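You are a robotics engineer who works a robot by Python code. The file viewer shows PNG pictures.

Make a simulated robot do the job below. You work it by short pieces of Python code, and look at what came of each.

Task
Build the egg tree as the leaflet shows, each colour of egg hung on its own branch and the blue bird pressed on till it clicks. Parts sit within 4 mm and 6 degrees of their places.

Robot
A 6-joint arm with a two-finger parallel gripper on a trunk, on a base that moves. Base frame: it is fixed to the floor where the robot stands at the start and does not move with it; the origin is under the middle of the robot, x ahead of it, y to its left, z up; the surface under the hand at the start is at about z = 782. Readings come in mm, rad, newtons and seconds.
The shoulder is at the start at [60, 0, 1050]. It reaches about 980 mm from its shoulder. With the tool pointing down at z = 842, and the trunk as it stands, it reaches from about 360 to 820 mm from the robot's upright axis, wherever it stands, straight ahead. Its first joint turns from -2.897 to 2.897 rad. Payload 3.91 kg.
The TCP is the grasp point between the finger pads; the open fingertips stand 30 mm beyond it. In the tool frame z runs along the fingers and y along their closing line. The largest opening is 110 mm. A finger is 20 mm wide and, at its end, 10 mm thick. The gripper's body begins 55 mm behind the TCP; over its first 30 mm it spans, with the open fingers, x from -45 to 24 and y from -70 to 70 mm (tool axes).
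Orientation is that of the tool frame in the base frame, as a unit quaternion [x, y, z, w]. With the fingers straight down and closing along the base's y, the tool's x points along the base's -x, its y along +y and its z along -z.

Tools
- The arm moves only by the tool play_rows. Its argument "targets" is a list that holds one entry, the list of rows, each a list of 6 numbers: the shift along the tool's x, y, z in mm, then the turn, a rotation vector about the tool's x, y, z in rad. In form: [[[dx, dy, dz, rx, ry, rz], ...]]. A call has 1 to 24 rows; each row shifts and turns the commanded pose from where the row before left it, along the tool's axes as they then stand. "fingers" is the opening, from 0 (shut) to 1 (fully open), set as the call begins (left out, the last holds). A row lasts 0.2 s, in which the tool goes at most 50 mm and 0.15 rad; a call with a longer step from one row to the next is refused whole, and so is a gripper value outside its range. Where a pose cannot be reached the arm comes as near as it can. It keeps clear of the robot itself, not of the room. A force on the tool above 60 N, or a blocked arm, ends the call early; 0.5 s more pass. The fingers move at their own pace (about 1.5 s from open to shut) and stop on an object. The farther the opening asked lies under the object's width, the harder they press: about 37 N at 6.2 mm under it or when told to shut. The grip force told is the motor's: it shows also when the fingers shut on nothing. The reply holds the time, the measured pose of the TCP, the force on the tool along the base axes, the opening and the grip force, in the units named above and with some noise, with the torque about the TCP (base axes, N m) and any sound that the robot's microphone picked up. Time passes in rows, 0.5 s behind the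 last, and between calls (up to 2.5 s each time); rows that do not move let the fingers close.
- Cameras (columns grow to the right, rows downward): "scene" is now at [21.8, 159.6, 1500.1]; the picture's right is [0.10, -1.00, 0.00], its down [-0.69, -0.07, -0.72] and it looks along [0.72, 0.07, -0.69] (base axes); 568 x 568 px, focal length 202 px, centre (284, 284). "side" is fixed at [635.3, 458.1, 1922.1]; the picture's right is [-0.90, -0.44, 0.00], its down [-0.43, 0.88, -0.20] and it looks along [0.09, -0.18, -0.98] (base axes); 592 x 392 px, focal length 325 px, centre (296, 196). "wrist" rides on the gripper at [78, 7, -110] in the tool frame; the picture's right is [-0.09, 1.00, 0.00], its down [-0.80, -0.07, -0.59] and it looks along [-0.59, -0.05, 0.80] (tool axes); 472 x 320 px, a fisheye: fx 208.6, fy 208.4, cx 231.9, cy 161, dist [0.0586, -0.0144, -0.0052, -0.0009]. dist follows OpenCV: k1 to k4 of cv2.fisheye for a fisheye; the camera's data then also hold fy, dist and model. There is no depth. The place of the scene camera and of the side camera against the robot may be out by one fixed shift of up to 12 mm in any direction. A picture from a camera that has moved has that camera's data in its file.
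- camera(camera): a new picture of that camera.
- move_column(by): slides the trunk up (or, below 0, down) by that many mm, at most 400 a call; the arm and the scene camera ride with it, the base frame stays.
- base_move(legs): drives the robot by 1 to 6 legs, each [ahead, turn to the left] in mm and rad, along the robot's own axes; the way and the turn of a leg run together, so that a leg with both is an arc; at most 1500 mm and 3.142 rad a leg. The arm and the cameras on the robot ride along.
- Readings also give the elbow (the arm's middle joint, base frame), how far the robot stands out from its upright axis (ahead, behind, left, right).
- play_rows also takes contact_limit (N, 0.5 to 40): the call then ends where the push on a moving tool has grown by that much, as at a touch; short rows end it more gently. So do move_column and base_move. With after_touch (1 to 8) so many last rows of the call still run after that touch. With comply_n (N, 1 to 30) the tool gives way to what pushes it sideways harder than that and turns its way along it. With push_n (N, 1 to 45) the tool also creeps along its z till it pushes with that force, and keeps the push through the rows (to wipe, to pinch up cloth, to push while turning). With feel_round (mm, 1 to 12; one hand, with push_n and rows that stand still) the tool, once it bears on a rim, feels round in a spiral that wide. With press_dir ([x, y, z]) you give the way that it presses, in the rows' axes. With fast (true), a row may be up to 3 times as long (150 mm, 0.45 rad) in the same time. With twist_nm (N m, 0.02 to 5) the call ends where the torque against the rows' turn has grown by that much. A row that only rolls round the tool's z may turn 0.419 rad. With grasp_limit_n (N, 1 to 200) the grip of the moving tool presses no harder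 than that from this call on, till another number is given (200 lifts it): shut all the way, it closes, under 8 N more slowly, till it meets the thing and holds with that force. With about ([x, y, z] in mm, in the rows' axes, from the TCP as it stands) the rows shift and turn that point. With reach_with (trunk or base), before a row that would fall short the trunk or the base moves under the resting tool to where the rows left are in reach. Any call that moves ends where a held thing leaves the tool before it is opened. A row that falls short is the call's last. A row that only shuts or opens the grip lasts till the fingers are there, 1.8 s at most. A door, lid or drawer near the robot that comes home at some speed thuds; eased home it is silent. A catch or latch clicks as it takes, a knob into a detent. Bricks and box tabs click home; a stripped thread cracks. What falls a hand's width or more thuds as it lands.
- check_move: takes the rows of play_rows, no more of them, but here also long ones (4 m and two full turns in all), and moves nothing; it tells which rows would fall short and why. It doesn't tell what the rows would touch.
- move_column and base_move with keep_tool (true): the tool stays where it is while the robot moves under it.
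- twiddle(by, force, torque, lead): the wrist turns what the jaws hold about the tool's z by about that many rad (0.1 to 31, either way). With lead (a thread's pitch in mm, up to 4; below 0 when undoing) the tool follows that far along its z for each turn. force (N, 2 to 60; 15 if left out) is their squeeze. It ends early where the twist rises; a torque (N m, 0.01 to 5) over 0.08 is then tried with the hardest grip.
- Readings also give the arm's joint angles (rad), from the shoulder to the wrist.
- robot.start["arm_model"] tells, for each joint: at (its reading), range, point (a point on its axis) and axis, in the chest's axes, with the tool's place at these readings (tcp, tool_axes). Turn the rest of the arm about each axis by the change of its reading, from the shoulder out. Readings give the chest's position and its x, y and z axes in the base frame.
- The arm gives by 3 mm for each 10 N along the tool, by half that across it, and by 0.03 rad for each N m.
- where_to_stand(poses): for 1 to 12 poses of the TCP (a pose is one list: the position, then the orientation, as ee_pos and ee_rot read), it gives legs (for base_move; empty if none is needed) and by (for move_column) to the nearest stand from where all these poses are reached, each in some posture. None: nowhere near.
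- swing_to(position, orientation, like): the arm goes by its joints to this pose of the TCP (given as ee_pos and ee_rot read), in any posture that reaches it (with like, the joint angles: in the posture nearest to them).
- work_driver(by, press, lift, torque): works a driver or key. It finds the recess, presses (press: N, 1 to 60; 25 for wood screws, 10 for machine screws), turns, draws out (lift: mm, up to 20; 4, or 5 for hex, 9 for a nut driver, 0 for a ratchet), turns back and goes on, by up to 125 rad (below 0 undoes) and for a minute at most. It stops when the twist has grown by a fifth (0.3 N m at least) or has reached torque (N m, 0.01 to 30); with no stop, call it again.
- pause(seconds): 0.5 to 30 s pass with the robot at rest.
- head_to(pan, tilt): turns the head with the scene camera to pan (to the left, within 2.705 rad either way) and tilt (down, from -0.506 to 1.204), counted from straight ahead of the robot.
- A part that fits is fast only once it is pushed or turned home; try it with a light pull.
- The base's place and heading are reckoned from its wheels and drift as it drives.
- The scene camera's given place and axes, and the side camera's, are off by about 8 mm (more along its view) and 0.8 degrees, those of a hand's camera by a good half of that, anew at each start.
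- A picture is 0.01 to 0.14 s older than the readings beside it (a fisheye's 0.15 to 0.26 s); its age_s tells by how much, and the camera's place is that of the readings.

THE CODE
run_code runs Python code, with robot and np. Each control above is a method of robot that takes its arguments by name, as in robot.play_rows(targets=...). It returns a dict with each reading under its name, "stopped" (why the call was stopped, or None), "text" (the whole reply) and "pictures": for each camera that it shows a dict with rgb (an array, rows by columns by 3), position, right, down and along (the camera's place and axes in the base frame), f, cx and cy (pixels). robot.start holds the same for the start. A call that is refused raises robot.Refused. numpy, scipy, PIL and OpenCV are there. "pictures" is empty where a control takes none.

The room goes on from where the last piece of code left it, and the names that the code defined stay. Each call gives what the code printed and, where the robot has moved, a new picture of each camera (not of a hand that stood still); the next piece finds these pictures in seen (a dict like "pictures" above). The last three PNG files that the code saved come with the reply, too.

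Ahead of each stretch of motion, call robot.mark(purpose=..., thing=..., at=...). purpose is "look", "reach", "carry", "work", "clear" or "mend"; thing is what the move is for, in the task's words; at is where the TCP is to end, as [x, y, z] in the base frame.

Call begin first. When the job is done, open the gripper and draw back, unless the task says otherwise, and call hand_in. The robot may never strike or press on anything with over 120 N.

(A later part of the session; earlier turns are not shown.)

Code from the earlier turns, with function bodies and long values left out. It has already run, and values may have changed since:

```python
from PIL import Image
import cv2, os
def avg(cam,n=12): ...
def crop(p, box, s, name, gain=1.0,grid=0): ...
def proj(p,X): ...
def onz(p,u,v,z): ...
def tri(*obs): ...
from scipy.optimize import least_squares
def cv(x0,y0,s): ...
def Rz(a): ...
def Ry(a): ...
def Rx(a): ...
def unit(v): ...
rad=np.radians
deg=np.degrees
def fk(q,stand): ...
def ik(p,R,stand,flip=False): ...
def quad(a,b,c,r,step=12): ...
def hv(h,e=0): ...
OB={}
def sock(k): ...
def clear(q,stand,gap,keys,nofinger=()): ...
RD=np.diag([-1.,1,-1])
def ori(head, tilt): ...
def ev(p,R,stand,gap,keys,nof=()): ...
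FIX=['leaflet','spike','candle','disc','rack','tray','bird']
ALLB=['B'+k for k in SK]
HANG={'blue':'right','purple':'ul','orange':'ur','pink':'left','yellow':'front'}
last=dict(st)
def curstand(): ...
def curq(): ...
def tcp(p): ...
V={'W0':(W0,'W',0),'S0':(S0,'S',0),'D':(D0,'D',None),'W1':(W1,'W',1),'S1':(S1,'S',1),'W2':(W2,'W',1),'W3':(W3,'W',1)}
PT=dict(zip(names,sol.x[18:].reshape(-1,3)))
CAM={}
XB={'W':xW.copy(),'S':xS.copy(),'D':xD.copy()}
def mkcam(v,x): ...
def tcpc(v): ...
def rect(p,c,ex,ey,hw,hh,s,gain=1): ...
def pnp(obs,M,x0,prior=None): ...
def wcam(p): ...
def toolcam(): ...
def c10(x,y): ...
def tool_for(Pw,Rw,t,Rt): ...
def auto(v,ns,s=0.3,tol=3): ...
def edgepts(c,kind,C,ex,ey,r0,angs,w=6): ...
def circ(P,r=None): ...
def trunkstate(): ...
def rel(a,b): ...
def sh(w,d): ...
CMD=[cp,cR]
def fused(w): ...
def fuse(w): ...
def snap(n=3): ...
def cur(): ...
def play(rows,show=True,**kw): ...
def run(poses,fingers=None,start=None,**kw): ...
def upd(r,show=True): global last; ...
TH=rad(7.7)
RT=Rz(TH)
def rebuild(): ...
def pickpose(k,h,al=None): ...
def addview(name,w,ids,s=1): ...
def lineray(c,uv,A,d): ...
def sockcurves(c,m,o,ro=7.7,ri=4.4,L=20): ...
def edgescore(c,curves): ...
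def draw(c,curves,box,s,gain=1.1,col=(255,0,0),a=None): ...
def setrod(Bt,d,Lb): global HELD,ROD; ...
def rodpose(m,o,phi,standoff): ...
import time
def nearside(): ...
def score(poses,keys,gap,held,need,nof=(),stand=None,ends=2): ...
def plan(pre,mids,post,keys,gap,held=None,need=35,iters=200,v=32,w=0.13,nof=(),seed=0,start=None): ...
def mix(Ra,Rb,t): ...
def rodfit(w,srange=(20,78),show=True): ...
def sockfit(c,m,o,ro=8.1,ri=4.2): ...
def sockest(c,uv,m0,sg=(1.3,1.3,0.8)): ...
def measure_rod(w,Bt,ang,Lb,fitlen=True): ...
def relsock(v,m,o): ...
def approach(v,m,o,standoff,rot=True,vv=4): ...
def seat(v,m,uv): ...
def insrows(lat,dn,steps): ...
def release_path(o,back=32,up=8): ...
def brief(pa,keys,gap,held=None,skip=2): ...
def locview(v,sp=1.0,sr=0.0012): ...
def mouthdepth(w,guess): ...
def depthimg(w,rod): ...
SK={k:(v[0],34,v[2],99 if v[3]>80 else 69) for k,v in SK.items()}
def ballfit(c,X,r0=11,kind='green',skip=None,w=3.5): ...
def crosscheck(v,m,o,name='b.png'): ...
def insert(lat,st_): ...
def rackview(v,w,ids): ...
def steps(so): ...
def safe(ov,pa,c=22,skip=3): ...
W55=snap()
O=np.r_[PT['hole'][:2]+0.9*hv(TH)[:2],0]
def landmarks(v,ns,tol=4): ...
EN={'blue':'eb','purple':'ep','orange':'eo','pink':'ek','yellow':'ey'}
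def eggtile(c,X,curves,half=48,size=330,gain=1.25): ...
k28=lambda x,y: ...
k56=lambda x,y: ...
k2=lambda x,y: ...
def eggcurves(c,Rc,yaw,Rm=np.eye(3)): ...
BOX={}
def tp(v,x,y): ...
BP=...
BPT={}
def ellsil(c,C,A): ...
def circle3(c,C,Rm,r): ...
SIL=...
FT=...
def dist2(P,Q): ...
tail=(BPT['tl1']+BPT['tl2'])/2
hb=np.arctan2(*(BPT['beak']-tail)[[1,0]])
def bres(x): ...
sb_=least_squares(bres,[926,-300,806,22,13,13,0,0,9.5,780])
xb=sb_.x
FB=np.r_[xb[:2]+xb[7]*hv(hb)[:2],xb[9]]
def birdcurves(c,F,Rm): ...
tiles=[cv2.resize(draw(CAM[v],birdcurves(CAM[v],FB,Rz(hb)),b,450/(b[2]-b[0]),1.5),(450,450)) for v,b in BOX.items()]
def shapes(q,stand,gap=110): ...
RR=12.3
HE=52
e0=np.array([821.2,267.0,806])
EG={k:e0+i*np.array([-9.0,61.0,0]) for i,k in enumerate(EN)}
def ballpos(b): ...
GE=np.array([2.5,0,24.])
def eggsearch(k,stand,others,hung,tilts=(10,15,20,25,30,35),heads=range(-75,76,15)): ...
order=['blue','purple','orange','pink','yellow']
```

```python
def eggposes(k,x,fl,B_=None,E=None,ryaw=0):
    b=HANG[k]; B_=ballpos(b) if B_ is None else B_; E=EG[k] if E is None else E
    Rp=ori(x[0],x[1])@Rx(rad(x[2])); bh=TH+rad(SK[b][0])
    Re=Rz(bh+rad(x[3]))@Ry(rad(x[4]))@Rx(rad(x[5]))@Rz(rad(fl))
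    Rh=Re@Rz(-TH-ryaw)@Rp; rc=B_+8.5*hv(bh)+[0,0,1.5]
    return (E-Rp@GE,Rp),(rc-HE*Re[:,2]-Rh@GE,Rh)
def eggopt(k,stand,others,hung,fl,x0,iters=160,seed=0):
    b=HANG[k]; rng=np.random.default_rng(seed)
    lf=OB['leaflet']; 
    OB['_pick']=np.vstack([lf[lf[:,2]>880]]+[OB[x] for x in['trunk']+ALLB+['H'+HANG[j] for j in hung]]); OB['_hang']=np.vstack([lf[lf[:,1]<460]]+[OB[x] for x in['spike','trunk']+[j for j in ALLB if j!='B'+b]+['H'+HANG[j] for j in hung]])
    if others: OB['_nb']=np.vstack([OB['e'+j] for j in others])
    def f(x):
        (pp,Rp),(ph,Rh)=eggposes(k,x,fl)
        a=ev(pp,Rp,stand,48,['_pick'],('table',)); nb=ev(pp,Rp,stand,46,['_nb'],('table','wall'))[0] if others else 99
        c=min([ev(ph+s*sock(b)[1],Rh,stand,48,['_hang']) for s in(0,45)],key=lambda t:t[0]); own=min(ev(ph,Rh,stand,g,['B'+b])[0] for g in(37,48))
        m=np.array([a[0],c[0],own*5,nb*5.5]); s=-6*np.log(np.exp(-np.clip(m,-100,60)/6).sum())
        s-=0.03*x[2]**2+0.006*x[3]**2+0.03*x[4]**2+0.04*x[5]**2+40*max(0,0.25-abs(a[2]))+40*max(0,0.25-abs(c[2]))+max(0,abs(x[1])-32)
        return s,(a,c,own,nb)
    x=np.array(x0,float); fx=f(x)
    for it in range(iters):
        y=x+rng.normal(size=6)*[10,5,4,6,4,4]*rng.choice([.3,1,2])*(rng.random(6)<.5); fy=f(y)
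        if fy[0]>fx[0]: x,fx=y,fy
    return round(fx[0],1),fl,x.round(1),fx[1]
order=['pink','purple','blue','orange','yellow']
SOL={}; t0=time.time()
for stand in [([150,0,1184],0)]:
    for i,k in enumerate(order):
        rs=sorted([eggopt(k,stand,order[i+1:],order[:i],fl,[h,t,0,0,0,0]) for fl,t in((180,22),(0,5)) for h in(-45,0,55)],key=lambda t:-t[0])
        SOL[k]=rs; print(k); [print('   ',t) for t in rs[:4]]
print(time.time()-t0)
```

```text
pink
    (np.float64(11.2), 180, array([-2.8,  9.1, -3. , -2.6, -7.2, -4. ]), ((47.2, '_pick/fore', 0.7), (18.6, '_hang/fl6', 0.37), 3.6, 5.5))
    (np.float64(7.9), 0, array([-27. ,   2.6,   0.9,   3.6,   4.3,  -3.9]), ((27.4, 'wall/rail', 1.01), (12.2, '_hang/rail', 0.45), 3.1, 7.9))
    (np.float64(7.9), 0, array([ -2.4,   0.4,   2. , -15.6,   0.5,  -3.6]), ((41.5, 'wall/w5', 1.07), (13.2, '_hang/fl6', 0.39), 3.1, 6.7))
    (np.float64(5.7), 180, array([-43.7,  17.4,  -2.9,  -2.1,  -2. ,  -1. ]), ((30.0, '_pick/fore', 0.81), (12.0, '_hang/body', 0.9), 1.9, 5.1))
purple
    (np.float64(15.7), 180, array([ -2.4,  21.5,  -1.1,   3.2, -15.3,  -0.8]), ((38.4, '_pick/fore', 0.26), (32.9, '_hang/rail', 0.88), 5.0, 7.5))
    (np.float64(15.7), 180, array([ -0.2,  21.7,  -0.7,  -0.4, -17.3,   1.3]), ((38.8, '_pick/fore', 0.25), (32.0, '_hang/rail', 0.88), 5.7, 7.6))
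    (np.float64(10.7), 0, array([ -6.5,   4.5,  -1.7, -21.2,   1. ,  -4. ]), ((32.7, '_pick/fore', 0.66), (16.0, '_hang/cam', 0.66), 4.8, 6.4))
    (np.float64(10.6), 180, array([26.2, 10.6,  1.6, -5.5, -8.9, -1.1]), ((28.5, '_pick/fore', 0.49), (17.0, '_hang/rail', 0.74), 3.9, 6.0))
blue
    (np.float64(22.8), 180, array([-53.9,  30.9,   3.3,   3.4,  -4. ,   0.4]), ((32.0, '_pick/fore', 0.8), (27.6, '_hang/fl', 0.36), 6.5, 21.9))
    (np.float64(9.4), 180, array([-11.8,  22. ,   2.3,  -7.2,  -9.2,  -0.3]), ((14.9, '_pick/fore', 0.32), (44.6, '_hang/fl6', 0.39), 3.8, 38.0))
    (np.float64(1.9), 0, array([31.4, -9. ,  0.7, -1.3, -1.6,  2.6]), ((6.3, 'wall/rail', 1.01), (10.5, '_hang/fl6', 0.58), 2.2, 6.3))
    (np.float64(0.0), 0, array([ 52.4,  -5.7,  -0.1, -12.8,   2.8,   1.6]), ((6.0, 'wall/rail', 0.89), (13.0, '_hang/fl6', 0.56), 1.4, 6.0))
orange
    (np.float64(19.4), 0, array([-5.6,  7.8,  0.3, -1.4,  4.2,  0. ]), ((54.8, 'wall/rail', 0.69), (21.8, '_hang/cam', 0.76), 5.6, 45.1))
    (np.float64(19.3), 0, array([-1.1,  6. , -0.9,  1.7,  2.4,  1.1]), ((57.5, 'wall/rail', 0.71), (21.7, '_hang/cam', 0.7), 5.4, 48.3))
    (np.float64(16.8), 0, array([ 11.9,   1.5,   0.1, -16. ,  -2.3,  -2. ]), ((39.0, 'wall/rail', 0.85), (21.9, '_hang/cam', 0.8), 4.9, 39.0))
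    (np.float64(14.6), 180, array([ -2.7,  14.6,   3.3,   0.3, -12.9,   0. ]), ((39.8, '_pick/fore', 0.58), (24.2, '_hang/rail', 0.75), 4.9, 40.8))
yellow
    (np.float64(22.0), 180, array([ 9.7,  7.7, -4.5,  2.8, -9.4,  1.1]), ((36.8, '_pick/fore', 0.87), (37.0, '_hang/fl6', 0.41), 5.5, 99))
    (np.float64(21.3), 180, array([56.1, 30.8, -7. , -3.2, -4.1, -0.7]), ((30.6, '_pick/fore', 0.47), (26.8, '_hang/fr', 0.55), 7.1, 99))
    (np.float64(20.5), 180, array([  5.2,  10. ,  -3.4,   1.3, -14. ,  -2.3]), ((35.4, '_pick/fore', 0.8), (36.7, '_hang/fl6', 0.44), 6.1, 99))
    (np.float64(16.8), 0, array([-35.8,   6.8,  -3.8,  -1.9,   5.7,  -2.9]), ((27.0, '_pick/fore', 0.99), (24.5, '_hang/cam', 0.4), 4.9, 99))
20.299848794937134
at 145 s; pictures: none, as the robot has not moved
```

```python
import inspect
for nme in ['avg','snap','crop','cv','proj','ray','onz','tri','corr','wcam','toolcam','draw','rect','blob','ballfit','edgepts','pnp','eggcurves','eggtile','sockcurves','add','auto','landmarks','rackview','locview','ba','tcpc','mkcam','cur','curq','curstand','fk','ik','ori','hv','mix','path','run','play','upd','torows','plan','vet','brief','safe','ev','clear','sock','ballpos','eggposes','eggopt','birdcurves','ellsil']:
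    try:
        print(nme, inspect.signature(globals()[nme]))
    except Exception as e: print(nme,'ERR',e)
print(list(OB.keys()))
print(cur(),CMD,curq(),curstand())
print(SOL)
print(HANG,EN)
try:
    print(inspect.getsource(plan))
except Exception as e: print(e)
```

```text
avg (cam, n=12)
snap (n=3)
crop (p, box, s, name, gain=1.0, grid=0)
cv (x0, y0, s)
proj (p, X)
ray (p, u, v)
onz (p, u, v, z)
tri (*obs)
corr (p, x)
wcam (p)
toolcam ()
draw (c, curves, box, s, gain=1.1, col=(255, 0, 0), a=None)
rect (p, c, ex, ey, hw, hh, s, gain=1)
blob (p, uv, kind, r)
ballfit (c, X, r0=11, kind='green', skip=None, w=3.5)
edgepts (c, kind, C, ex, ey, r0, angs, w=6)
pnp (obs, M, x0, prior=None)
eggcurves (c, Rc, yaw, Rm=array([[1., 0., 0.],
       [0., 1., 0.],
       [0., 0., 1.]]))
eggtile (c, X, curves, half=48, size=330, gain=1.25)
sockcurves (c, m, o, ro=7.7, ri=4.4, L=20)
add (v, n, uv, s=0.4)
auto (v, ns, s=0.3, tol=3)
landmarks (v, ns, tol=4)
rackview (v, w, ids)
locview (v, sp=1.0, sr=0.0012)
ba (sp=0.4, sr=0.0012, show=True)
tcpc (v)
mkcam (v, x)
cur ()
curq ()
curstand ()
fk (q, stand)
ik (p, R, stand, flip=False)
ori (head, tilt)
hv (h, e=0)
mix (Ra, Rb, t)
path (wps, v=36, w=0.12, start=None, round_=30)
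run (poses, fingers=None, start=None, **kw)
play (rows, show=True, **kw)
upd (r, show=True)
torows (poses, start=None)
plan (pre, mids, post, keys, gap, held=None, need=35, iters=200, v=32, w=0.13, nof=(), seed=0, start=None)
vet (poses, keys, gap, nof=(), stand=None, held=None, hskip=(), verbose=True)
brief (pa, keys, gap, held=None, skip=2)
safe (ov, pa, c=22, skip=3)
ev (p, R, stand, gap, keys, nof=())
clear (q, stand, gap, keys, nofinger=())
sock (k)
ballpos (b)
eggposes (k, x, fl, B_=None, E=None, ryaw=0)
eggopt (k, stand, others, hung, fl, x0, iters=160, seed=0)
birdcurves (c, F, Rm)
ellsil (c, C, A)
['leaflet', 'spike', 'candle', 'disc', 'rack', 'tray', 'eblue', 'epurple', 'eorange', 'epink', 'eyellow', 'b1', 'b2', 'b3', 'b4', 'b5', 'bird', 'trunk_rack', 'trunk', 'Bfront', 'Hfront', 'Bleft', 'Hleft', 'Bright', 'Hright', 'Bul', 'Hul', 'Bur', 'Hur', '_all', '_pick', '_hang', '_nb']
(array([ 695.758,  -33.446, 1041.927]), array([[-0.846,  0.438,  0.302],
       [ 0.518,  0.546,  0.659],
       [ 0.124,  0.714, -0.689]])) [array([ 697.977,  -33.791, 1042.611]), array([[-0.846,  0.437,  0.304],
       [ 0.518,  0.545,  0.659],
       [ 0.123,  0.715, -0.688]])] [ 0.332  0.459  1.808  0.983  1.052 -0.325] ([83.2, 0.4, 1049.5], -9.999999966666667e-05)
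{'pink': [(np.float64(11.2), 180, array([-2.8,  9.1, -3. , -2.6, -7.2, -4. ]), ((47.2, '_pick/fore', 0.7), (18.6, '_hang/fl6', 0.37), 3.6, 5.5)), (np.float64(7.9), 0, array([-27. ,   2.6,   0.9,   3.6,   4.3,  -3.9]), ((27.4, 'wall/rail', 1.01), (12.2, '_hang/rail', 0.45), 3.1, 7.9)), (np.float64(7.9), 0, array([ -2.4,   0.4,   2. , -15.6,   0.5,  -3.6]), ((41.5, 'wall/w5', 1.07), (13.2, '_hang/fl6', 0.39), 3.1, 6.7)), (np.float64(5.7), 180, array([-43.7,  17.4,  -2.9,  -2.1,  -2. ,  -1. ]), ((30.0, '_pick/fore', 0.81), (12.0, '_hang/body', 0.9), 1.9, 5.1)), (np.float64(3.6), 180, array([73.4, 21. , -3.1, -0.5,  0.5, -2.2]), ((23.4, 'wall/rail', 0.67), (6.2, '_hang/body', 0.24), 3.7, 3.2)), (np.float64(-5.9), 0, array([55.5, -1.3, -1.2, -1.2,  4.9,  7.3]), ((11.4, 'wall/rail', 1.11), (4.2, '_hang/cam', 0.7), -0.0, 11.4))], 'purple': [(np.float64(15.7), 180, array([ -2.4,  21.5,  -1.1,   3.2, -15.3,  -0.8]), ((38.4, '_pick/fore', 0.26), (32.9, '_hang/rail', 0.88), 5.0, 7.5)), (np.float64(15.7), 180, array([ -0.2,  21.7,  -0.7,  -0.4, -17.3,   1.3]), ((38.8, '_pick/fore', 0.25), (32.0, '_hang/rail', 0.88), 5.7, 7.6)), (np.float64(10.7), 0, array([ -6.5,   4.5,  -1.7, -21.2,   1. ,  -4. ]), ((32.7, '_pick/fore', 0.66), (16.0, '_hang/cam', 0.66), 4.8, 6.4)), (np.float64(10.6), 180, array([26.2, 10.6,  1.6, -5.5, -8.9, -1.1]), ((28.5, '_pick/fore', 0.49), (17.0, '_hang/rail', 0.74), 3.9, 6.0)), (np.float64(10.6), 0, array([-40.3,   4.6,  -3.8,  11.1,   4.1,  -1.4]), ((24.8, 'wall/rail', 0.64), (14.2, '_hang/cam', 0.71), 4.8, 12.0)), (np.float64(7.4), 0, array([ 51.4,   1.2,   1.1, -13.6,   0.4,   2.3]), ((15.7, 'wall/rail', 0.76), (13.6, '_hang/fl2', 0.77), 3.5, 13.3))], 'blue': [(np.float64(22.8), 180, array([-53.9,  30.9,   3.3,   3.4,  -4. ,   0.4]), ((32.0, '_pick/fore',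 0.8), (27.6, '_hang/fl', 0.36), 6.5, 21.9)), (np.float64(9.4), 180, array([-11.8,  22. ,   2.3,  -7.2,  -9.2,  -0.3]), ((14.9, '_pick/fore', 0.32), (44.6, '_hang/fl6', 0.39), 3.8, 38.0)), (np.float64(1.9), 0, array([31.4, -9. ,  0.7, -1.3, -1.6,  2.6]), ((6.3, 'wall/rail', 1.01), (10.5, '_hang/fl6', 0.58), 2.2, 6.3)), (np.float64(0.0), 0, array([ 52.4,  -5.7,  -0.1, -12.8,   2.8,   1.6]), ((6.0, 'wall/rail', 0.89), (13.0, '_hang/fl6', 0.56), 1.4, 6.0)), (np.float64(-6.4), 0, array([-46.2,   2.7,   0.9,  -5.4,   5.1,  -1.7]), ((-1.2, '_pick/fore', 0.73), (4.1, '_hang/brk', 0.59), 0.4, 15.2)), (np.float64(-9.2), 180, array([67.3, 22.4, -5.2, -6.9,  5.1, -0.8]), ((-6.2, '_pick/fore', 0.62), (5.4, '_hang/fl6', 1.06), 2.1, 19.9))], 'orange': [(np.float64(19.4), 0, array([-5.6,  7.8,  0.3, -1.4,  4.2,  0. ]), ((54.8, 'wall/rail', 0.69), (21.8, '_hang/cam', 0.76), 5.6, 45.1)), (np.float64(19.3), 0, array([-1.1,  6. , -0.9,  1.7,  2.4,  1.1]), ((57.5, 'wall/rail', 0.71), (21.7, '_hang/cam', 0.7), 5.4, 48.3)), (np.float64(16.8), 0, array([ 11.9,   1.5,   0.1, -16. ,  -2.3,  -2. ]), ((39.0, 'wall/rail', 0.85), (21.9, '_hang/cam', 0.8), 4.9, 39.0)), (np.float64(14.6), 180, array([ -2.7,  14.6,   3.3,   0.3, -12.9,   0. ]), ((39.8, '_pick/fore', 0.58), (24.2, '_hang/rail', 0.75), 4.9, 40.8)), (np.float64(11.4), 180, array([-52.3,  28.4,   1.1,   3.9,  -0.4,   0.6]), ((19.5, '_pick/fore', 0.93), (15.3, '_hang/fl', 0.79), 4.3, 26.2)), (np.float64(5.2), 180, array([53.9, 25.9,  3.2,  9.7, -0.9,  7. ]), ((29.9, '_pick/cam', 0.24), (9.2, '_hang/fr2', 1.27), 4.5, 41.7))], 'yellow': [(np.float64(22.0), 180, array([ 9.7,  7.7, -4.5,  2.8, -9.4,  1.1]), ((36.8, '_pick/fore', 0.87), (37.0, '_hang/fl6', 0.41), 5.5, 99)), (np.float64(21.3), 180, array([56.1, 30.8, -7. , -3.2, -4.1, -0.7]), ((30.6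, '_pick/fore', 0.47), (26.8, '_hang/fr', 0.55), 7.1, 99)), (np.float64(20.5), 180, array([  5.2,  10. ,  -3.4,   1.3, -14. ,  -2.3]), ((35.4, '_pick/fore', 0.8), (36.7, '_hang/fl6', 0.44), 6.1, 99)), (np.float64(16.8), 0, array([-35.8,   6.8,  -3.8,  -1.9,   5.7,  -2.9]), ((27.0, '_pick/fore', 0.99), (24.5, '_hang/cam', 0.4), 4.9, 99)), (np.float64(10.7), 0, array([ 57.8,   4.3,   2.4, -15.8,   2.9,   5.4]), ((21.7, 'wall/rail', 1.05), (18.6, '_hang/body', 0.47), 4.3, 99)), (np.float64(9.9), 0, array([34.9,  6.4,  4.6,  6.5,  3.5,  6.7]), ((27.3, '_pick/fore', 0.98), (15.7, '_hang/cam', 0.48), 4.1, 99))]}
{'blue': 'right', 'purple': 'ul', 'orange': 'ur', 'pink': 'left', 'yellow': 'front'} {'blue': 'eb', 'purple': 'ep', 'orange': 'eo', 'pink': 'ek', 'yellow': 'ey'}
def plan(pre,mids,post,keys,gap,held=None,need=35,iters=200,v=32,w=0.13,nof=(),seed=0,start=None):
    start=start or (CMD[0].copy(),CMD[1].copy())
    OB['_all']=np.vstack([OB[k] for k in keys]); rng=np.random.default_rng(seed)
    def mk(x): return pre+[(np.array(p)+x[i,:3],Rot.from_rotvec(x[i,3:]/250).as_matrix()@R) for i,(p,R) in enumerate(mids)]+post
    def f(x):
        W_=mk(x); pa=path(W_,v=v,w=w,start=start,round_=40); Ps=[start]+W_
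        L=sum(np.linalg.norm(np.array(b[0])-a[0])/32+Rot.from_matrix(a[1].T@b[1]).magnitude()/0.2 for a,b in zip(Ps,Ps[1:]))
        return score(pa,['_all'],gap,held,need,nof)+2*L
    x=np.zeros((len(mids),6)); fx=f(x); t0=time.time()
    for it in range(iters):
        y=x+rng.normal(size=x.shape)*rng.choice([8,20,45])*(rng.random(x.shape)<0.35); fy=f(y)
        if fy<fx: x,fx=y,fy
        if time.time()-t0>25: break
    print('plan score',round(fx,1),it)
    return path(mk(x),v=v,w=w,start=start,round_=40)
at 145 s; pictures: none, as the robot has not moved
```

```python
print(XB); print({k:np.round(v,1) for k,v in PT.items()})
pS=avg('scene'); pD=avg('side')
crop(pS,(130,150,440,400),3,'s.png'); crop(pD,(150,20,520,330),3,'d.png')
```

```text
{'W': array([-1.635, -0.876, -0.344,  0.   ,  0.004, -0.004]), 'S': array([ 0.301, -2.757, 15.018,  0.01 ,  0.004, -0.015]), 'D': array([  5.955,   1.871, -11.093,   0.004,   0.012,  -0.   ]), 'W0': array([ 0.431,  0.202,  0.263, -0.001, -0.001, -0.001]), 'st0': array([ 1.812,  1.679, -0.003]), 'W1': array([ 0.153, -0.01 , -0.216,  0.001,  0.002,  0.001]), 'W2': array([-0.201, -0.219, -0.292,  0.004,  0.001,  0.001]), 'W3': array([ 0.17 , -0.672,  0.139,  0.003, -0.001,  0.002]), 'W4': array([-0.021, -0.53 ,  0.15 ,  0.001, -0.001,  0.001]), 'W5': array([ 0.057,  0.023, -0.419,  0.001,  0.001,  0.001]), 'W6': array([ 0.327, -0.321, -0.031,  0.002,  0.001,  0.002]), 'W11': array([ 0.072, -0.047, -0.696,  0.001,  0.002,  0.002]), 'W12': array([ 0.1  ,  0.233, -0.842, -0.001,  0.004, -0.001]), 'W15': array([ 0.362,  2.038, -0.844, -0.001, -0.001,  0.002]), 'W16': array([ 0.686,  0.14 , -0.553, -0.   ,  0.   ,  0.001]), 'W17': array([ 0.003,  0.355, -0.184, -0.001, -0.   ,  0.   ]), 'W18': array([-0.484,  0.062, -0.155,  0.001, -0.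   ,  0.   ]), 'W19': array([-0.11 ,  0.271, -0.673,  0.   , -0.   , -0.001]), 'W24': array([-0.073,  0.196,  0.469, -0.001,  0.001, -0.003]), 'W25': array([-0.284, -0.319,  0.019,  0.001,  0.   ,  0.   ]), 'W26': array([ 0.3  , -0.128,  0.766, -0.   ,  0.001, -0.   ]), 'W27': array([-0.168, -0.479, -0.102,  0.002, -0.001,  0.   ]), 'W28': array([-0.343,  0.365, -0.017, -0.005, -0.002, -0.003]), 'W30': array([ 0.066,  0.068,  0.073, -0.001,  0.   ,  0.001]), 'W33': array([-0.69 ,  1.676, -1.606, -0.001,  0.001,  0.002]), 'W34': array([ 0.421,  1.963, -0.252, -0.002,  0.001,  0.   ]), 'W35': array([ 0.442, -0.38 ,  0.605, -0.   , -0.001, -0.   ]), 'W36': array([ 0.206, -0.94 ,  0.719, -0.   , -0.002,  0.001]), 'W32': array([ 0.117, -0.14 , -0.359,  0.001,  0.001, -0.002]), 'W37': array([-0.269,  0.34 , -0.116, -0.003, -0.002, -0.002]), 'W38': array([ 0.006,  0.156, -0.192, -0.   , -0.001, -0.   ]), 'W39': array([-0.225,  0.269, -0.063, -0.002, -0.001, -0.002]), 'W42': array([-0.068, -0.559, -0.335,  0.002, -0.001,  0.001]), 'W43': array([-0.394,  0.121, -1.245,  0.001, -0.001,  0.   ]), 'W44': array([ 0.059, -0.72 , -0.547,  0.002,  0.   ,  0.001]), 'W47': array([-0.011, -0.556, -0.321,  0.003, -0.   ,  0.001]), 'W46': array([ 0.336, -0.173,  0.073, -0.001,  0.007, -0.003]), 'W41': array([-0.139,  0.156,  0.012, -0.   , -0.001, -0.003]), 'W48': array([ 0.142, -0.383, -0.405,  0.004,  0.001, -0.   ]), 'W52': array([-0.081, -0.525, -0.065,  0.001, -0.001,  0.002]), 'W53': array([ 0.605, -0.748,  0.592,  0.001, -0.001, -0.   ]), 'W54': array([ 0.305, -0.274,  0.094,  0.001, -0.   ,  0.001]), 'W56': array([-0.205,  0.713,  0.266, -0.003, -0.001, -0.004]), 'W57': array([-0.115,  0.477, -0.432, -0.007, -0.001,  0.004]), 'W59': array([ 0.241, -0.348,  0.765,  0.001,  0.004, -0.001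]), 'PmatNL': array([362.678, -59.856, 779.094]), 'PmatNR': array([ 428.691, -519.374,  779.035]), 'PmatFR': array([ 907.913, -449.232,  779.049]), 'Pv1': array([502.887, -85.676, 818.083]), 'Pv2': array([665.836, -82.403, 819.   ]), 'Pv3': array([779.421, -54.953, 825.335]), 'Pv4': array([ 620.183, -420.002,  815.631]), 'Ppin': array([ 560.383, -213.883,  816.916]), 'Phole': array([691.744, 121.248, 813.355]), 'Pdot': array([662.991, 117.798, 813.306]), 'Pspb': array([444.932, 103.064, 801.54 ]), 'Pspt': array([444.241, 101.655, 926.865]), 'Peb': array([820.463, 266.403, 813.633]), 'Pep': array([811.482, 327.087, 813.623]), 'Peo': array([802.543, 387.823, 813.591]), 'Pek': array([793.835, 449.196, 813.594]), 'Pey': array([784.723, 510.33 , 813.663]), 'Ptoppin': array([ 882.997,   41.49 , 1132.919]), 'Pb2': array([897.773, -62.703, 869.548]), 'Pb3': array([ 904.679, -112.089,  839.684]), 'Pb4': array([ 911.731, -161.566,  869.448]), 'Pb5': array([ 918.481, -210.817,  839.777]), 'Pcandle': array([ 752.336, -164.615,  853.506]), 'Pb1': array([891.022, -13.224, 869.322]), 'Pln': array([846.749,  36.489, 919.995]), 'Plf': array([887.826,   4.783, 959.533]), 'Pgob': array([868.473, 174.678, 816.04 ]), 'Pun': array([ 849.409,   57.946, 1052.255]), 'Pttop': array([ 882.97 ,   41.529, 1121.642]), 'Ptbase': array([882.301,  41.306, 811.89 ]), 'Ph1': array([891.269, -13.201, 812.212]), 'Ph3': array([ 905.199, -112.283,  812.247]), 'PsF': array([655.448, 117.371, 960.712]), 'PsR': array([696.922,  85.842, 941.194]), 'PtrB': array([860.753, 236.603, 795.032]), 'PtrF': array([792.017, 226.083, 793.982]), 'Prb': array([821.435, 267.43 , 857.857]), 'Prp': array([812.169, 326.69 , 859.866]), 'Ptb': array([822.413, 269.072, 834.02 ]), 'W55': array([ 0.13 , -2.056,  0.371,  0.003, -0.001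, -0.002])}
{'matNL': array([362.7, -59.9, 779.1]), 'matNR': array([ 428.7, -519.4,  779. ]), 'matFR': array([ 907.9, -449.2,  779. ]), 'v1': array([502.9, -85.7, 818.1]), 'v2': array([665.8, -82.4, 819. ]), 'v3': array([779.4, -55. , 825.3]), 'v4': array([ 620.2, -420. ,  815.6]), 'pin': array([ 560.4, -213.9,  816.9]), 'hole': array([691.7, 121.2, 813.4]), 'dot': array([663. , 117.8, 813.3]), 'spb': array([444.9, 103.1, 801.5]), 'spt': array([444.2, 101.7, 926.9]), 'eb': array([820.5, 266.4, 813.6]), 'ep': array([811.5, 327.1, 813.6]), 'eo': array([802.5, 387.8, 813.6]), 'ek': array([793.8, 449.2, 813.6]), 'ey': array([784.7, 510.3, 813.7]), 'toppin': array([ 883. ,   41.5, 1132.9]), 'b2': array([897.8, -62.7, 869.5]), 'b3': array([ 904.7, -112.1,  839.7]), 'b4': array([ 911.7, -161.6,  869.4]), 'b5': array([ 918.5, -210.8,  839.8]), 'candle': array([ 752.3, -164.6,  853.5]), 'b1': array([891. , -13.2, 869.3]), 'ln': array([846.7,  36.5, 920. ]), 'lf': array([887.8,   4.8, 959.5]), 'gob': array([868.5, 174.7, 816. ]), 'un': array([ 849.4,   57.9, 1052.3]), 'ttop': array([ 883. ,   41.5, 1121.6]), 'tbase': array([882.3,  41.3, 811.9]), 'h1': array([891.3, -13.2, 812.2]), 'h3': array([ 905.2, -112.3,  812.2]), 'sF': array([655.4, 117.4, 960.7]), 'sR': array([696.9,  85.8, 941.2]), 'trB': array([860.8, 236.6, 795. ]), 'trF': array([792. , 226.1, 794. ]), 'rb': array([821.4, 267.4, 857.9]), 'rp': array([812.2, 326.7, 859.9]), 'tb': array([822.4, 269.1, 834. ])}
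at 145 s; pictures: s.png, d.png
```

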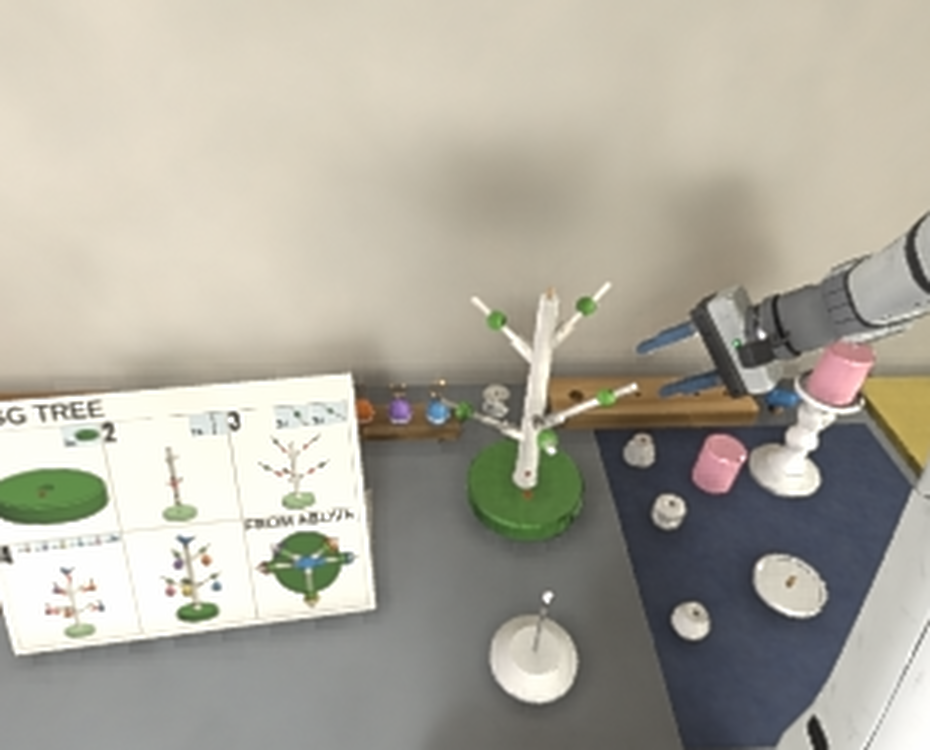

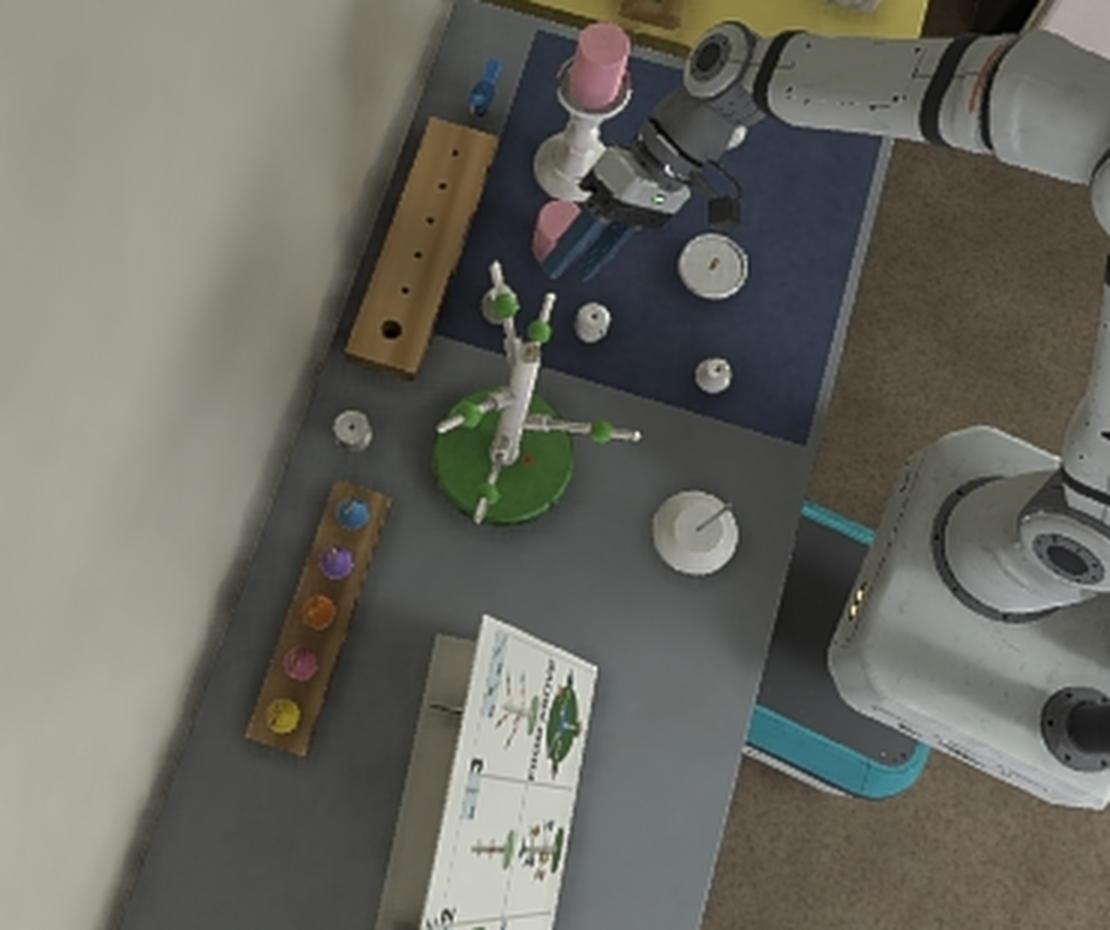

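```python
print(xb,FB,deg(hb),{k:np.round(v,1) for k,v in BPT.items()})
BC=np.array(xb[:3])
def birdposes(lean,gz,hd=-90,gx=0,pitch=0):
    Rp=Rz(hb-np.pi/2)@Ry(-rad(lean))@Rz(rad(hd))@Ry(-rad(pitch))@RD
    pp=BC-Rp@[gx,0,gz]
    Rm=Rz(TH+np.pi/2-hb); Rh=Rm@Rp; F=np.array([O[0],O[1],1122.5]); ph=F+Rm@(pp-FB)
    return (pp,Rp),(ph,Rh)
HK=['H'+b for b in SK]
for sx in (150,165,180):
  stand=([sx,0,1184],0)
  for hd in (-90,90):
    for lean in (10,15,20,25):
        (pp,Rp),(ph,Rh)=birdposes(lean,14,hd)
        q1=ik(pp,Rp,stand);q2=ik(ph,Rh,stand)
        print(sx,hd,lean,ev(pp,Rp,stand,46,['candle','rack'],('table',)),None if q1 is None else q1.round(2),ev(ph,Rh,stand,46,ALLB+HK),None if q2 is None else q2.round(2))
for sx in (150,165,180):
  stand=([sx,0,1184],0); order=['pink','purple','blue','orange','yellow']
  for i,k in enumerate(order):
    s=SOL[k][0]; print(sx,k,eggopt(k,stand,order[i+1:],order[:i],s[1],s[2],iters=0))
```

```text
[ 925.734 -305.633  804.556   25.923   14.811   15.057   -0.015    1.243
   10.949  778.658] [ 925.686 -304.39   778.658] 92.23893790610026 {'beak': array([ 925.3, -268.9,  818.8]), 'eye': array([ 916.3, -281.9,  823. ]), 'head': array([ 925. , -286.4,  820.8]), 'tl1': array([ 919.9, -350.2,  822.6]), 'tl2': array([ 937. , -349. ,  824.2])}
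150 -90 10 (-5.1, 'candle/fore', 0.92) [0.43 1.52 0.55 0.1  0.92 1.05] (52.5, 'Bur/fl', 0.74) [-0.25  0.27  1.95 -0.03  0.74  1.71]
150 -90 15 (-10.4, 'candle/fore', 0.74) [0.44 1.45 0.73 0.18 0.74 0.98] (54.1, 'Bur/fl', 0.63) [-0.26  0.24  2.02 -0.05  0.63  1.73]
150 -90 20 (-20.6, 'candle/fore', 0.6) [0.45 1.4  0.85 0.29 0.6  0.87] (55.8, 'Bur/fl', 0.51) [-0.26  0.21  2.08 -0.09  0.51  1.77]
150 -90 25 (-32.9, 'candle/fore', 0.47) [0.46 1.37 0.95 0.46 0.47 0.7 ] (57.6, 'Bur/fl', 0.39) [-0.27  0.18  2.14 -0.15  0.39  1.83]
150 90 10 (-5.1, 'candle/fore', 0.92) [ 0.43  1.52  0.55  0.1   0.92 -2.09] (52.5, 'Bur/fr', 0.74) [-0.25  0.27  1.95 -0.03  0.74 -1.43]
150 90 15 (-10.4, 'candle/fore', 0.74) [ 0.44  1.45  0.73  0.18  0.74 -2.16] (54.1, 'Bur/fr', 0.63) [-0.26  0.24  2.02 -0.05  0.63 -1.41]
150 90 20 (-20.6, 'candle/fore', 0.6) [ 0.45  1.4   0.85  0.29  0.6  -2.28] (55.8, 'Bur/fr', 0.51) [-0.26  0.21  2.08 -0.09  0.51 -1.37]
150 90 25 (-32.9, 'candle/fore', 0.47) [ 0.46  1.37  0.95  0.46  0.47 -2.44] (57.6, 'Bur/fr', 0.39) [-0.27  0.18  2.14 -0.15  0.39 -1.31]
165 -90 10 (2.5, 'candle/fore', 0.83) [0.43 1.45 0.71 0.11 0.83 1.03] (52.5, 'Bur/fl', 0.73) [-0.26  0.24  2.   -0.03  0.73  1.72]
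165 -90 15 (-5.9, 'candle/fore', 0.68) [0.45 1.4  0.85 0.19 0.68 0.95] (54.1, 'Bur/fl', 0.62) [-0.27  0.21  2.06 -0.06  0.62  1.75]
165 -90 20 (-17.5, 'candle/fore', 0.54) [0.46 1.36 0.95 0.32 0.54 0.82] (55.8, 'Bur/fl', 0.5) [-0.27  0.17  2.12 -0.1   0.5   1.79]
165 -90 25 (-30.7, 'candle/fore', 0.43) [0.47 1.33 1.04 0.51 0.43 0.63] (57.6, 'Bur/fl', 0.38) [-0.28  0.15  2.18 -0.16  0.38  1.85]
165 90 10 (2.5, 'candle/fore', 0.83) [ 0.43  1.45  0.71  0.11  0.83 -2.11] (52.5, 'Bur/fr', 0.73) [-0.26  0.24  2.   -0.03  0.73 -1.42]
165 90 15 (-5.9, 'candle/fore', 0.68) [ 0.45  1.4   0.85  0.19  0.68 -2.19] (54.1, 'Bur/fr', 0.62) [-0.27  0.21  2.06 -0.06  0.62 -1.39]
165 90 20 (-17.5, 'candle/fore', 0.54) [ 0.46  1.36  0.95  0.32  0.54 -2.32] (55.8, 'Bur/fr', 0.5) [-0.27  0.17  2.12 -0.1   0.5  -1.35]
165 90 25 (-30.7, 'candle/fore', 0.43) [ 0.47  1.33  1.04  0.51  0.43 -2.51] (57.6, 'Bur/fr', 0.38) [-0.28  0.15  2.18 -0.16  0.38 -1.29]
180 -90 10 (7.9, 'candle/fore', 0.76) [0.44 1.4  0.83 0.12 0.76 1.01] (52.5, 'Bur/fl', 0.72) [-0.27  0.21  2.04 -0.04  0.72  1.73]
180 -90 15 (-2.3, 'candle/fore', 0.62) [0.46 1.35 0.94 0.21 0.62 0.92] (54.1, 'Bur/fl', 0.61) [-0.28  0.17  2.1  -0.06  0.61  1.76]
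180 -90 20 (-14.9, 'candle/fore', 0.5) [0.47 1.32 1.04 0.35 0.5  0.78] (55.8, 'Bur/fl', 0.49) [-0.28  0.14  2.16 -0.11  0.49  1.81]
180 -90 25 (-28.8, 'candle/fore', 0.4) [0.48 1.3  1.12 0.57 0.4  0.56] (57.6, 'Bur/fl', 0.38) [-0.29  0.12  2.22 -0.18  0.38  1.88]
180 90 10 (7.9, 'candle/fore', 0.76) [ 0.44  1.4   0.83  0.12  0.76 -2.13] (52.5, 'Bur/fr', 0.72) [-0.27  0.21  2.04 -0.04  0.72 -1.41]
180 90 15 (-2.3, 'candle/fore', 0.62) [ 0.46  1.35  0.94  0.21  0.62 -2.22] (54.1, 'Bur/fr', 0.61) [-0.28  0.17  2.1  -0.06  0.61 -1.38]
180 90 20 (-14.9, 'candle/fore', 0.5) [ 0.47  1.32  1.04  0.35  0.5  -2.36] (55.8, 'Bur/fr', 0.49) [-0.28  0.14  2.16 -0.11  0.49 -1.34]
180 90 25 (-28.8, 'candle/fore', 0.4) [ 0.48  1.3   1.12  0.57  0.4  -2.58] (57.6, 'Bur/fr', 0.38) [-0.29  0.12  2.22 -0.18  0.38 -1.26]
150 pink (np.float64(11.2), 180, array([-2.8,  9.1, -3. , -2.6, -7.2, -4. ]), ((47.1, '_pick/fore', 0.7), (18.6, '_hang/fl6', 0.37), 3.6, 5.5))
150 purple (np.float64(15.7), 180, array([ -2.4,  21.5,  -1.1,   3.2, -15.3,  -0.8]), ((38.6, '_pick/fore', 0.26), (32.8, '_hang/rail', 0.88), 5.0, 7.5))
150 blue (np.float64(22.8), 180, array([-53.9,  30.9,   3.3,   3.4,  -4. ,   0.4]), ((32.1, '_pick/fore', 0.8), (27.5, '_hang/fl', 0.36), 6.5, 22.0))
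150 orange (np.float64(19.3), 0, array([-5.6,  7.8,  0.3, -1.4,  4.2,  0. ]), ((54.7, 'wall/rail', 0.69), (21.9, '_hang/cam', 0.77), 5.5, 45.0))
150 yellow (np.float64(21.7), 180, array([ 9.7,  7.7, -4.5,  2.8, -9.4,  1.1]), ((36.9, '_pick/fore', 0.86), (37.1, '_hang/fl6', 0.41), 5.4, 99))
165 pink (np.float64(11.2), 180, array([-2.8,  9.1, -3. , -2.6, -7.2, -4. ]), ((52.6, '_pick/fore', 0.66), (18.6, '_hang/fl6', 0.35), 3.6, 5.5))
165 purple (np.float64(15.0), 180, array([ -2.4,  21.5,  -1.1,   3.2, -15.3,  -0.8]), ((40.2, '_pick/fore', 0.23), (32.8, '_hang/rail', 0.85), 5.0, 7.5))
165 blue (np.float64(-114.1), 180, array([-53.9,  30.9,   3.3,   3.4,  -4. ,   0.4]), ((35.5, 'wall/rail', 0.78), (-98, 'lim', 0), -98, 22.0))
165 orange (np.float64(19.3), 0, array([-5.6,  7.8,  0.3, -1.4,  4.2,  0. ]), ((54.7, 'wall/rail', 0.65), (21.9, '_hang/cam', 0.74), 5.5, 45.0))
165 yellow (np.float64(22.4), 180, array([ 9.7,  7.7, -4.5,  2.8, -9.4,  1.1]), ((46.2, '_pick/fore', 0.8), (37.1, '_hang/fl6', 0.38), 5.4, 99))
180 pink (np.float64(11.2), 180, array([-2.8,  9.1, -3. , -2.6, -7.2, -4. ]), ((57.5, '_pick/fore', 0.62), (18.6, '_hang/fl6', 0.32), 3.6, 5.5))
180 purple (np.float64(14.2), 180, array([ -2.4,  21.5,  -1.1,   3.2, -15.3,  -0.8]), ((41.6, '_pick/fore', 0.21), (32.8, '_hang/rail', 0.83), 5.0, 7.5))
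180 blue (np.float64(-114.1), 180, array([-53.9,  30.9,   3.3,   3.4,  -4. ,   0.4]), ((35.5, 'wall/rail', 0.76), (-98, 'lim', 0), -98, 22.0))
180 orange (np.float64(19.3), 0, array([-5.6,  7.8,  0.3, -1.4,  4.2,  0. ]), ((54.7, 'wall/rail', 0.62), (21.9, '_hang/cam', 0.72), 5.5, 45.0))
180 yellow (np.float64(22.5), 180, array([ 9.7,  7.7, -4.5,  2.8, -9.4,  1.1]), ((49.8, 'wall/rail', 0.75), (37.1, '_hang/fl6', 0.35), 5.4, 99))
at 145 s; pictures: none, as the robot has not moved
```

```python
for sx in (150,158):
  stand=([sx,0,1184],0)
  for hd,sg in ((-90,1),(90,-1)):
    for lean in (6,10,14):
      for pitch in (15,22,30):
        (pp,Rp),(ph,Rh)=birdposes(lean,14,hd,0,sg*pitch)
        q1=ik(pp,Rp,stand);q2=ik(ph,Rh,stand)
        print(sx,hd,lean,pitch,ev(pp,Rp,stand,46,['candle'],('table',)),ev(pp,Rp,stand,46,['rack'],('table',))[:2],None if q1 is None else q1.round(2),ev(ph,Rh,stand,46,ALLB+HK),None if q2 is None else q2.round(2))
print(OB['candle'][OB['candle'][:,2]>950].round(0))
```

```text
150 -90 6 15 (3.4, 'wall/rail', 0.83) (3.4, 'wall/rail') [ 0.35  1.49  0.64 -0.28  0.83  1.37] (51.0, 'Bur/fl', 0.92) [-0.37  0.33  1.88 -0.35  0.92  2.03]
150 -90 6 22 (2.2, 'wall/rail', 0.78) (2.2, 'wall/rail') [ 0.31  1.47  0.71 -0.47  0.78  1.54] (51.6, 'Bur/fl', 0.99) [-0.41  0.36  1.87 -0.48  0.99  2.16]
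150 -90 6 30 (0.7, 'wall/rail', 0.78) (0.7, 'wall/rail') [ 0.28  1.47  0.75 -0.69  0.78  1.75] (52.7, 'Bur/fl', 1.07) [-0.47  0.4   1.85 -0.61  1.07  2.28]
150 -90 10 15 (8.2, 'wall/rail', 0.69) (8.2, 'wall/rail') [ 0.35  1.43  0.77 -0.28  0.69  1.39] (52.6, 'Bur/fl', 0.84) [-0.37  0.3   1.93 -0.4   0.84  2.09]
150 -90 10 22 (6.6, 'wall/rail', 0.66) (6.6, 'wall/rail') [ 0.32  1.42  0.82 -0.5   0.66  1.61] (53.2, 'Bur/fl', 0.92) [-0.42  0.33  1.91 -0.53  0.92  2.23]
150 -90 10 30 (4.7, 'wall/rail', 0.67) (4.7, 'wall/rail') [ 0.28  1.43  0.85 -0.76  0.67  1.86] (54.3, 'Bur/fl', 1.02) [-0.48  0.37  1.89 -0.66  1.02  2.35]
150 -90 14 15 (3.4, 'candle/fore', 0.57) (13.3, 'wall/rail') [ 0.36  1.39  0.88 -0.28  0.57  1.41] (53.9, 'Bur/fl', 0.77) [-0.38  0.28  1.98 -0.46  0.77  2.16]
150 -90 14 22 (11.3, 'wall/rail', 0.54) (11.3, 'wall/rail') [ 0.33  1.39  0.92 -0.55  0.54  1.68] (54.6, 'Bur/fl', 0.85) [-0.43  0.31  1.96 -0.6   0.85  2.31]
150 -90 14 30 (8.9, 'wall/rail', 0.57) (8.9, 'wall/rail') [ 0.29  1.4   0.94 -0.84  0.57  1.98] (55.7, 'Bur/fl', 0.96) [-0.48  0.35  1.93 -0.72  0.96  2.44]
150 90 6 15 (0.9, 'wall/rail', 0.83) (0.9, 'wall/rail') [ 0.35  1.49  0.64 -0.28  0.83 -1.77] (51.0, 'Bur/fr', 0.92) [-0.37  0.33  1.88 -0.35  0.92 -1.11]
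150 90 6 22 (-0.5, 'wall/rail', 0.78) (-0.5, 'wall/rail') [ 0.31  1.47  0.71 -0.47  0.78 -1.6 ] (51.6, 'Bur/fr', 0.99) [-0.41  0.36  1.87 -0.48  0.99 -0.99]
150 90 6 30 (-2.1, 'wall/rail', 0.78) (-2.1, 'wall/rail') [ 0.28  1.47  0.75 -0.69  0.78 -1.39] (52.7, 'Bur/fr', 1.07) [-0.47  0.4   1.85 -0.61  1.07 -0.87]
150 90 10 15 (5.4, 'wall/rail', 0.69) (5.4, 'wall/rail') [ 0.35  1.43  0.77 -0.28  0.69 -1.75] (52.6, 'Bur/fr', 0.84) [-0.37  0.3   1.93 -0.4   0.84 -1.05]
150 90 10 22 (3.4, 'wall/rail', 0.66) (3.4, 'wall/rail') [ 0.32  1.42  0.82 -0.5   0.66 -1.53] (53.2, 'Bur/fr', 0.92) [-0.42  0.33  1.91 -0.53  0.92 -0.91]
150 90 10 30 (1.1, 'wall/rail', 0.67) (1.1, 'wall/rail') [ 0.28  1.43  0.85 -0.76  0.67 -1.29] (54.3, 'Bur/fr', 1.02) [-0.48  0.37  1.89 -0.66  1.02 -0.79]
150 90 14 15 (3.4, 'candle/fore', 0.57) (10.1, 'wall/rail') [ 0.36  1.39  0.88 -0.28  0.57 -1.73] (53.9, 'Bur/fr', 0.77) [-0.38  0.28  1.98 -0.46  0.77 -0.98]
150 90 14 22 (7.6, 'wall/rail', 0.54) (7.6, 'wall/rail') [ 0.33  1.39  0.92 -0.55  0.54 -1.46] (54.6, 'Bur/fr', 0.85) [-0.43  0.31  1.96 -0.6   0.85 -0.83]
150 90 14 30 (4.7, 'wall/rail', 0.57) (4.7, 'wall/rail') [ 0.29  1.4   0.94 -0.84  0.57 -1.16] (55.7, 'Bur/fr', 0.96) [-0.48  0.35  1.93 -0.72  0.96 -0.7 ]
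158 -90 6 15 (3.4, 'wall/rail', 0.79) (3.4, 'wall/rail') [ 0.35  1.45  0.72 -0.29  0.79  1.38] (51.0, 'Bur/fl', 0.91) [-0.37  0.32  1.9  -0.36  0.91  2.04]
158 -90 6 22 (2.2, 'wall/rail', 0.75) (2.2, 'wall/rail') [ 0.32  1.44  0.78 -0.49  0.75  1.57] (51.6, 'Bur/fl', 0.98) [-0.42  0.34  1.89 -0.48  0.98  2.17]
158 -90 6 30 (0.7, 'wall/rail', 0.75) (0.7, 'wall/rail') [ 0.28  1.44  0.82 -0.72  0.75  1.78] (52.7, 'Bur/fl', 1.07) [-0.47  0.38  1.87 -0.61  1.07  2.29]
158 -90 10 15 (8.2, 'wall/rail', 0.66) (8.2, 'wall/rail') [ 0.36  1.4   0.84 -0.29  0.66  1.4 ] (52.6, 'Bur/fl', 0.84) [-0.38  0.29  1.95 -0.4   0.84  2.1 ]
158 -90 10 22 (6.6, 'wall/rail', 0.63) (6.6, 'wall/rail') [ 0.32  1.4   0.88 -0.52  0.63  1.63] (53.2, 'Bur/fl', 0.91) [-0.43  0.32  1.93 -0.54  0.91  2.24]
158 -90 10 30 (4.7, 'wall/rail', 0.64) (4.7, 'wall/rail') [ 0.29  1.4   0.91 -0.79  0.64  1.89] (54.3, 'Bur/fl', 1.01) [-0.48  0.36  1.91 -0.66  1.01  2.37]
158 -90 14 15 (4.7, 'candle/fore', 0.54) (13.3, 'wall/rail') [ 0.37  1.37  0.93 -0.29  0.54  1.42] (53.9, 'Bur/fl', 0.76) [-0.39  0.26  2.   -0.46  0.76  2.17]
158 -90 14 22 (11.3, 'wall/rail', 0.52) (11.3, 'wall/rail') [ 0.33  1.36  0.97 -0.57  0.52  1.71] (54.6, 'Bur/fl', 0.85) [-0.44  0.29  1.98 -0.6   0.85  2.32]
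158 -90 14 30 (8.9, 'wall/rail', 0.55) (8.9, 'wall/rail') [ 0.29  1.37  0.99 -0.88  0.55  2.02] (55.7, 'Bur/fl', 0.96) [-0.49  0.34  1.96 -0.72  0.96  2.45]
158 90 6 15 (0.9, 'wall/rail', 0.79) (0.9, 'wall/rail') [ 0.35  1.45  0.72 -0.29  0.79 -1.76] (51.0, 'Bur/fr', 0.91) [-0.37  0.32  1.9  -0.36  0.91 -1.1 ]
158 90 6 22 (-0.5, 'wall/rail', 0.75) (-0.5, 'wall/rail') [ 0.32  1.44  0.78 -0.49  0.75 -1.58] (51.6, 'Bur/fr', 0.98) [-0.42  0.34  1.89 -0.48  0.98 -0.98]
158 90 6 30 (-2.1, 'wall/rail', 0.75) (-2.1, 'wall/rail') [ 0.28  1.44  0.82 -0.72  0.75 -1.36] (52.7, 'Bur/fr', 1.07) [-0.47  0.38  1.87 -0.61  1.07 -0.85]
158 90 10 15 (5.4, 'wall/rail', 0.66) (5.4, 'wall/rail') [ 0.36  1.4   0.84 -0.29  0.66 -1.74] (52.6, 'Bur/fr', 0.84) [-0.38  0.29  1.95 -0.4   0.84 -1.04]
158 90 10 22 (3.4, 'wall/rail', 0.63) (3.4, 'wall/rail') [ 0.32  1.4   0.88 -0.52  0.63 -1.51] (53.2, 'Bur/fr', 0.91) [-0.43  0.32  1.93 -0.54  0.91 -0.9 ]
158 90 10 30 (1.1, 'wall/rail', 0.64) (1.1, 'wall/rail') [ 0.29  1.4   0.91 -0.79  0.64 -1.25] (54.3, 'Bur/fr', 1.01) [-0.48  0.36  1.91 -0.66  1.01 -0.78]
158 90 14 15 (4.7, 'candle/fore', 0.54) (10.1, 'wall/rail') [ 0.37  1.37  0.93 -0.29  0.54 -1.72] (53.9, 'Bur/fr', 0.76) [-0.39  0.26  2.   -0.46  0.76 -0.97]
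158 90 14 22 (7.6, 'wall/rail', 0.52) (7.6, 'wall/rail') [ 0.33  1.36  0.97 -0.57  0.52 -1.43] (54.6, 'Bur/fr', 0.85) [-0.44  0.29  1.98 -0.6   0.85 -0.82]
158 90 14 30 (4.7, 'wall/rail', 0.55) (4.7, 'wall/rail') [ 0.29  1.37  0.99 -0.88  0.55 -1.12] (55.7, 'Bur/fr', 0.96) [-0.49  0.34  1.96 -0.72  0.96 -0.69]
[[ 776. -277.  952.   34.]
 [ 776. -277.  958.   34.]
 [ 776. -277.  964.   34.]
 [ 776. -277.  970.   34.]
 [ 776. -277.  976.   34.]
 [ 776. -277.  982.   34.]
 [ 776. -277.  988.   34.]
 [ 776. -277.  994.   34.]
 [ 776. -277. 1000.   34.]
 [ 800. -277. 1012.    7.]
 [ 798. -267. 1012.    7.]
 [ 792. -259. 1012.    7.]
 [ 783. -254. 1012.    7.]
 [ 774. -253. 1012.    7.]
 [ 764. -256. 1012.    7.]
 [ 757. -263. 1012.    7.]
 [ 753. -272. 1012.    7.]
 [ 753. -282. 1012.    7.]
 [ 757. -291. 1012.    7.]
 [ 764. -298. 1012.    7.]
 [ 773. -301. 1012.    7.]
 [ 783. -300. 1012.    7.]
 [ 792. -295. 1012.    7.]
 [ 798. -287. 1012.    7.]
 [ 800. -277. 1012.    7.]]
at 145 s; pictures: none, as the robot has not moved
```

```python
k='pink'; s_=SOL[k][0]; (pp,Rp),(ph,Rh)=eggposes(k,s_[2],s_[1]); print(pp,ph)
q=curq()
for stnd in ([83,0,1050],[83,0,1090],[83,0,1130],[83,0,1184],[120,0,1184],[150,0,1184]):
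    c_=clear(q,(stnd,0),50,FIX+['trunk']+ALLB); print(stnd,c_); assert c_[0]>15
robot.mark(purpose='reach',thing='pink egg',at=[float(x) for x in pp.round(0)])
upd(robot.move_column(by=133))
upd(robot.base_move(legs=[[66,0]]))
CMD[:]=cur(); print(last['text'])
```

```text
[792.99  448.636 830.061] [680.113 222.126 928.442]
[83, 0, 1050] (31.4, 'Bright/fr')
[83, 0, 1090] (54.5, 'Bright/fr')
[83, 0, 1130] (56.6, 'Bur/fl')
[83, 0, 1184] (86.5, 'Bur/fl')
[120, 0, 1184] (77.1, 'Bur/fl')
[150, 0, 1184] (75.9, 'Bur/fr')
t 147.2 pos [695.9, -33.8, 1174.2] F [0.1, 0.5, 0.7] T [-0.03, 0.0, 0.01] gap 49.6 0.1 q [0.33, 0.463, 0.0, 1.806, 0.984, 1.051, -0.325] chest [83.4, 0.2, 1182.4] stopped None {}
t 148.6 pos [764.8, -33.3, 1174.7] F [-0.4, -0.3, 0.2] T [0.01, 0.02, -0.01] gap 49.6 0.2 q [0.332, 0.461, 0.0, 1.806, 0.983, 1.052, -0.325] chest [150.2, 1.2, 1182.6] stopped None {}
t: 148.6
ee_pos: [764.8, -33.3, 1174.7]
ee_rot: [0.272, 0.878, 0.391, 0.05]
wrist_force: [-0.4, -0.3, 0.2]
ft_torque: [0.01, 0.02, -0.01]
finger_gap: 49.6
finger_force: 0.2
joint angles: [0.332, 0.461, 0.0, 1.806, 0.983, 1.052, -0.325]
elbow: [408.4, -67.8, 1524.3]
trunk travel left (down, up): [-608.0, 2.0]
robot x, y, heading: [145.7, -0.4, 0.0]
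stands out: [646.0, 260.0, 263.0, 263.0]
chest position: [150.2, 1.2, 1182.6]
chest axes: [[1.0, 0.0001, -0.0008], [-0.0001, 1.0, 0.0], [0.0008, 0.0, 1.0]]
head pan, tilt: [0.098, 0.761]
at 149 s; pictures: scene, wrist, side
```

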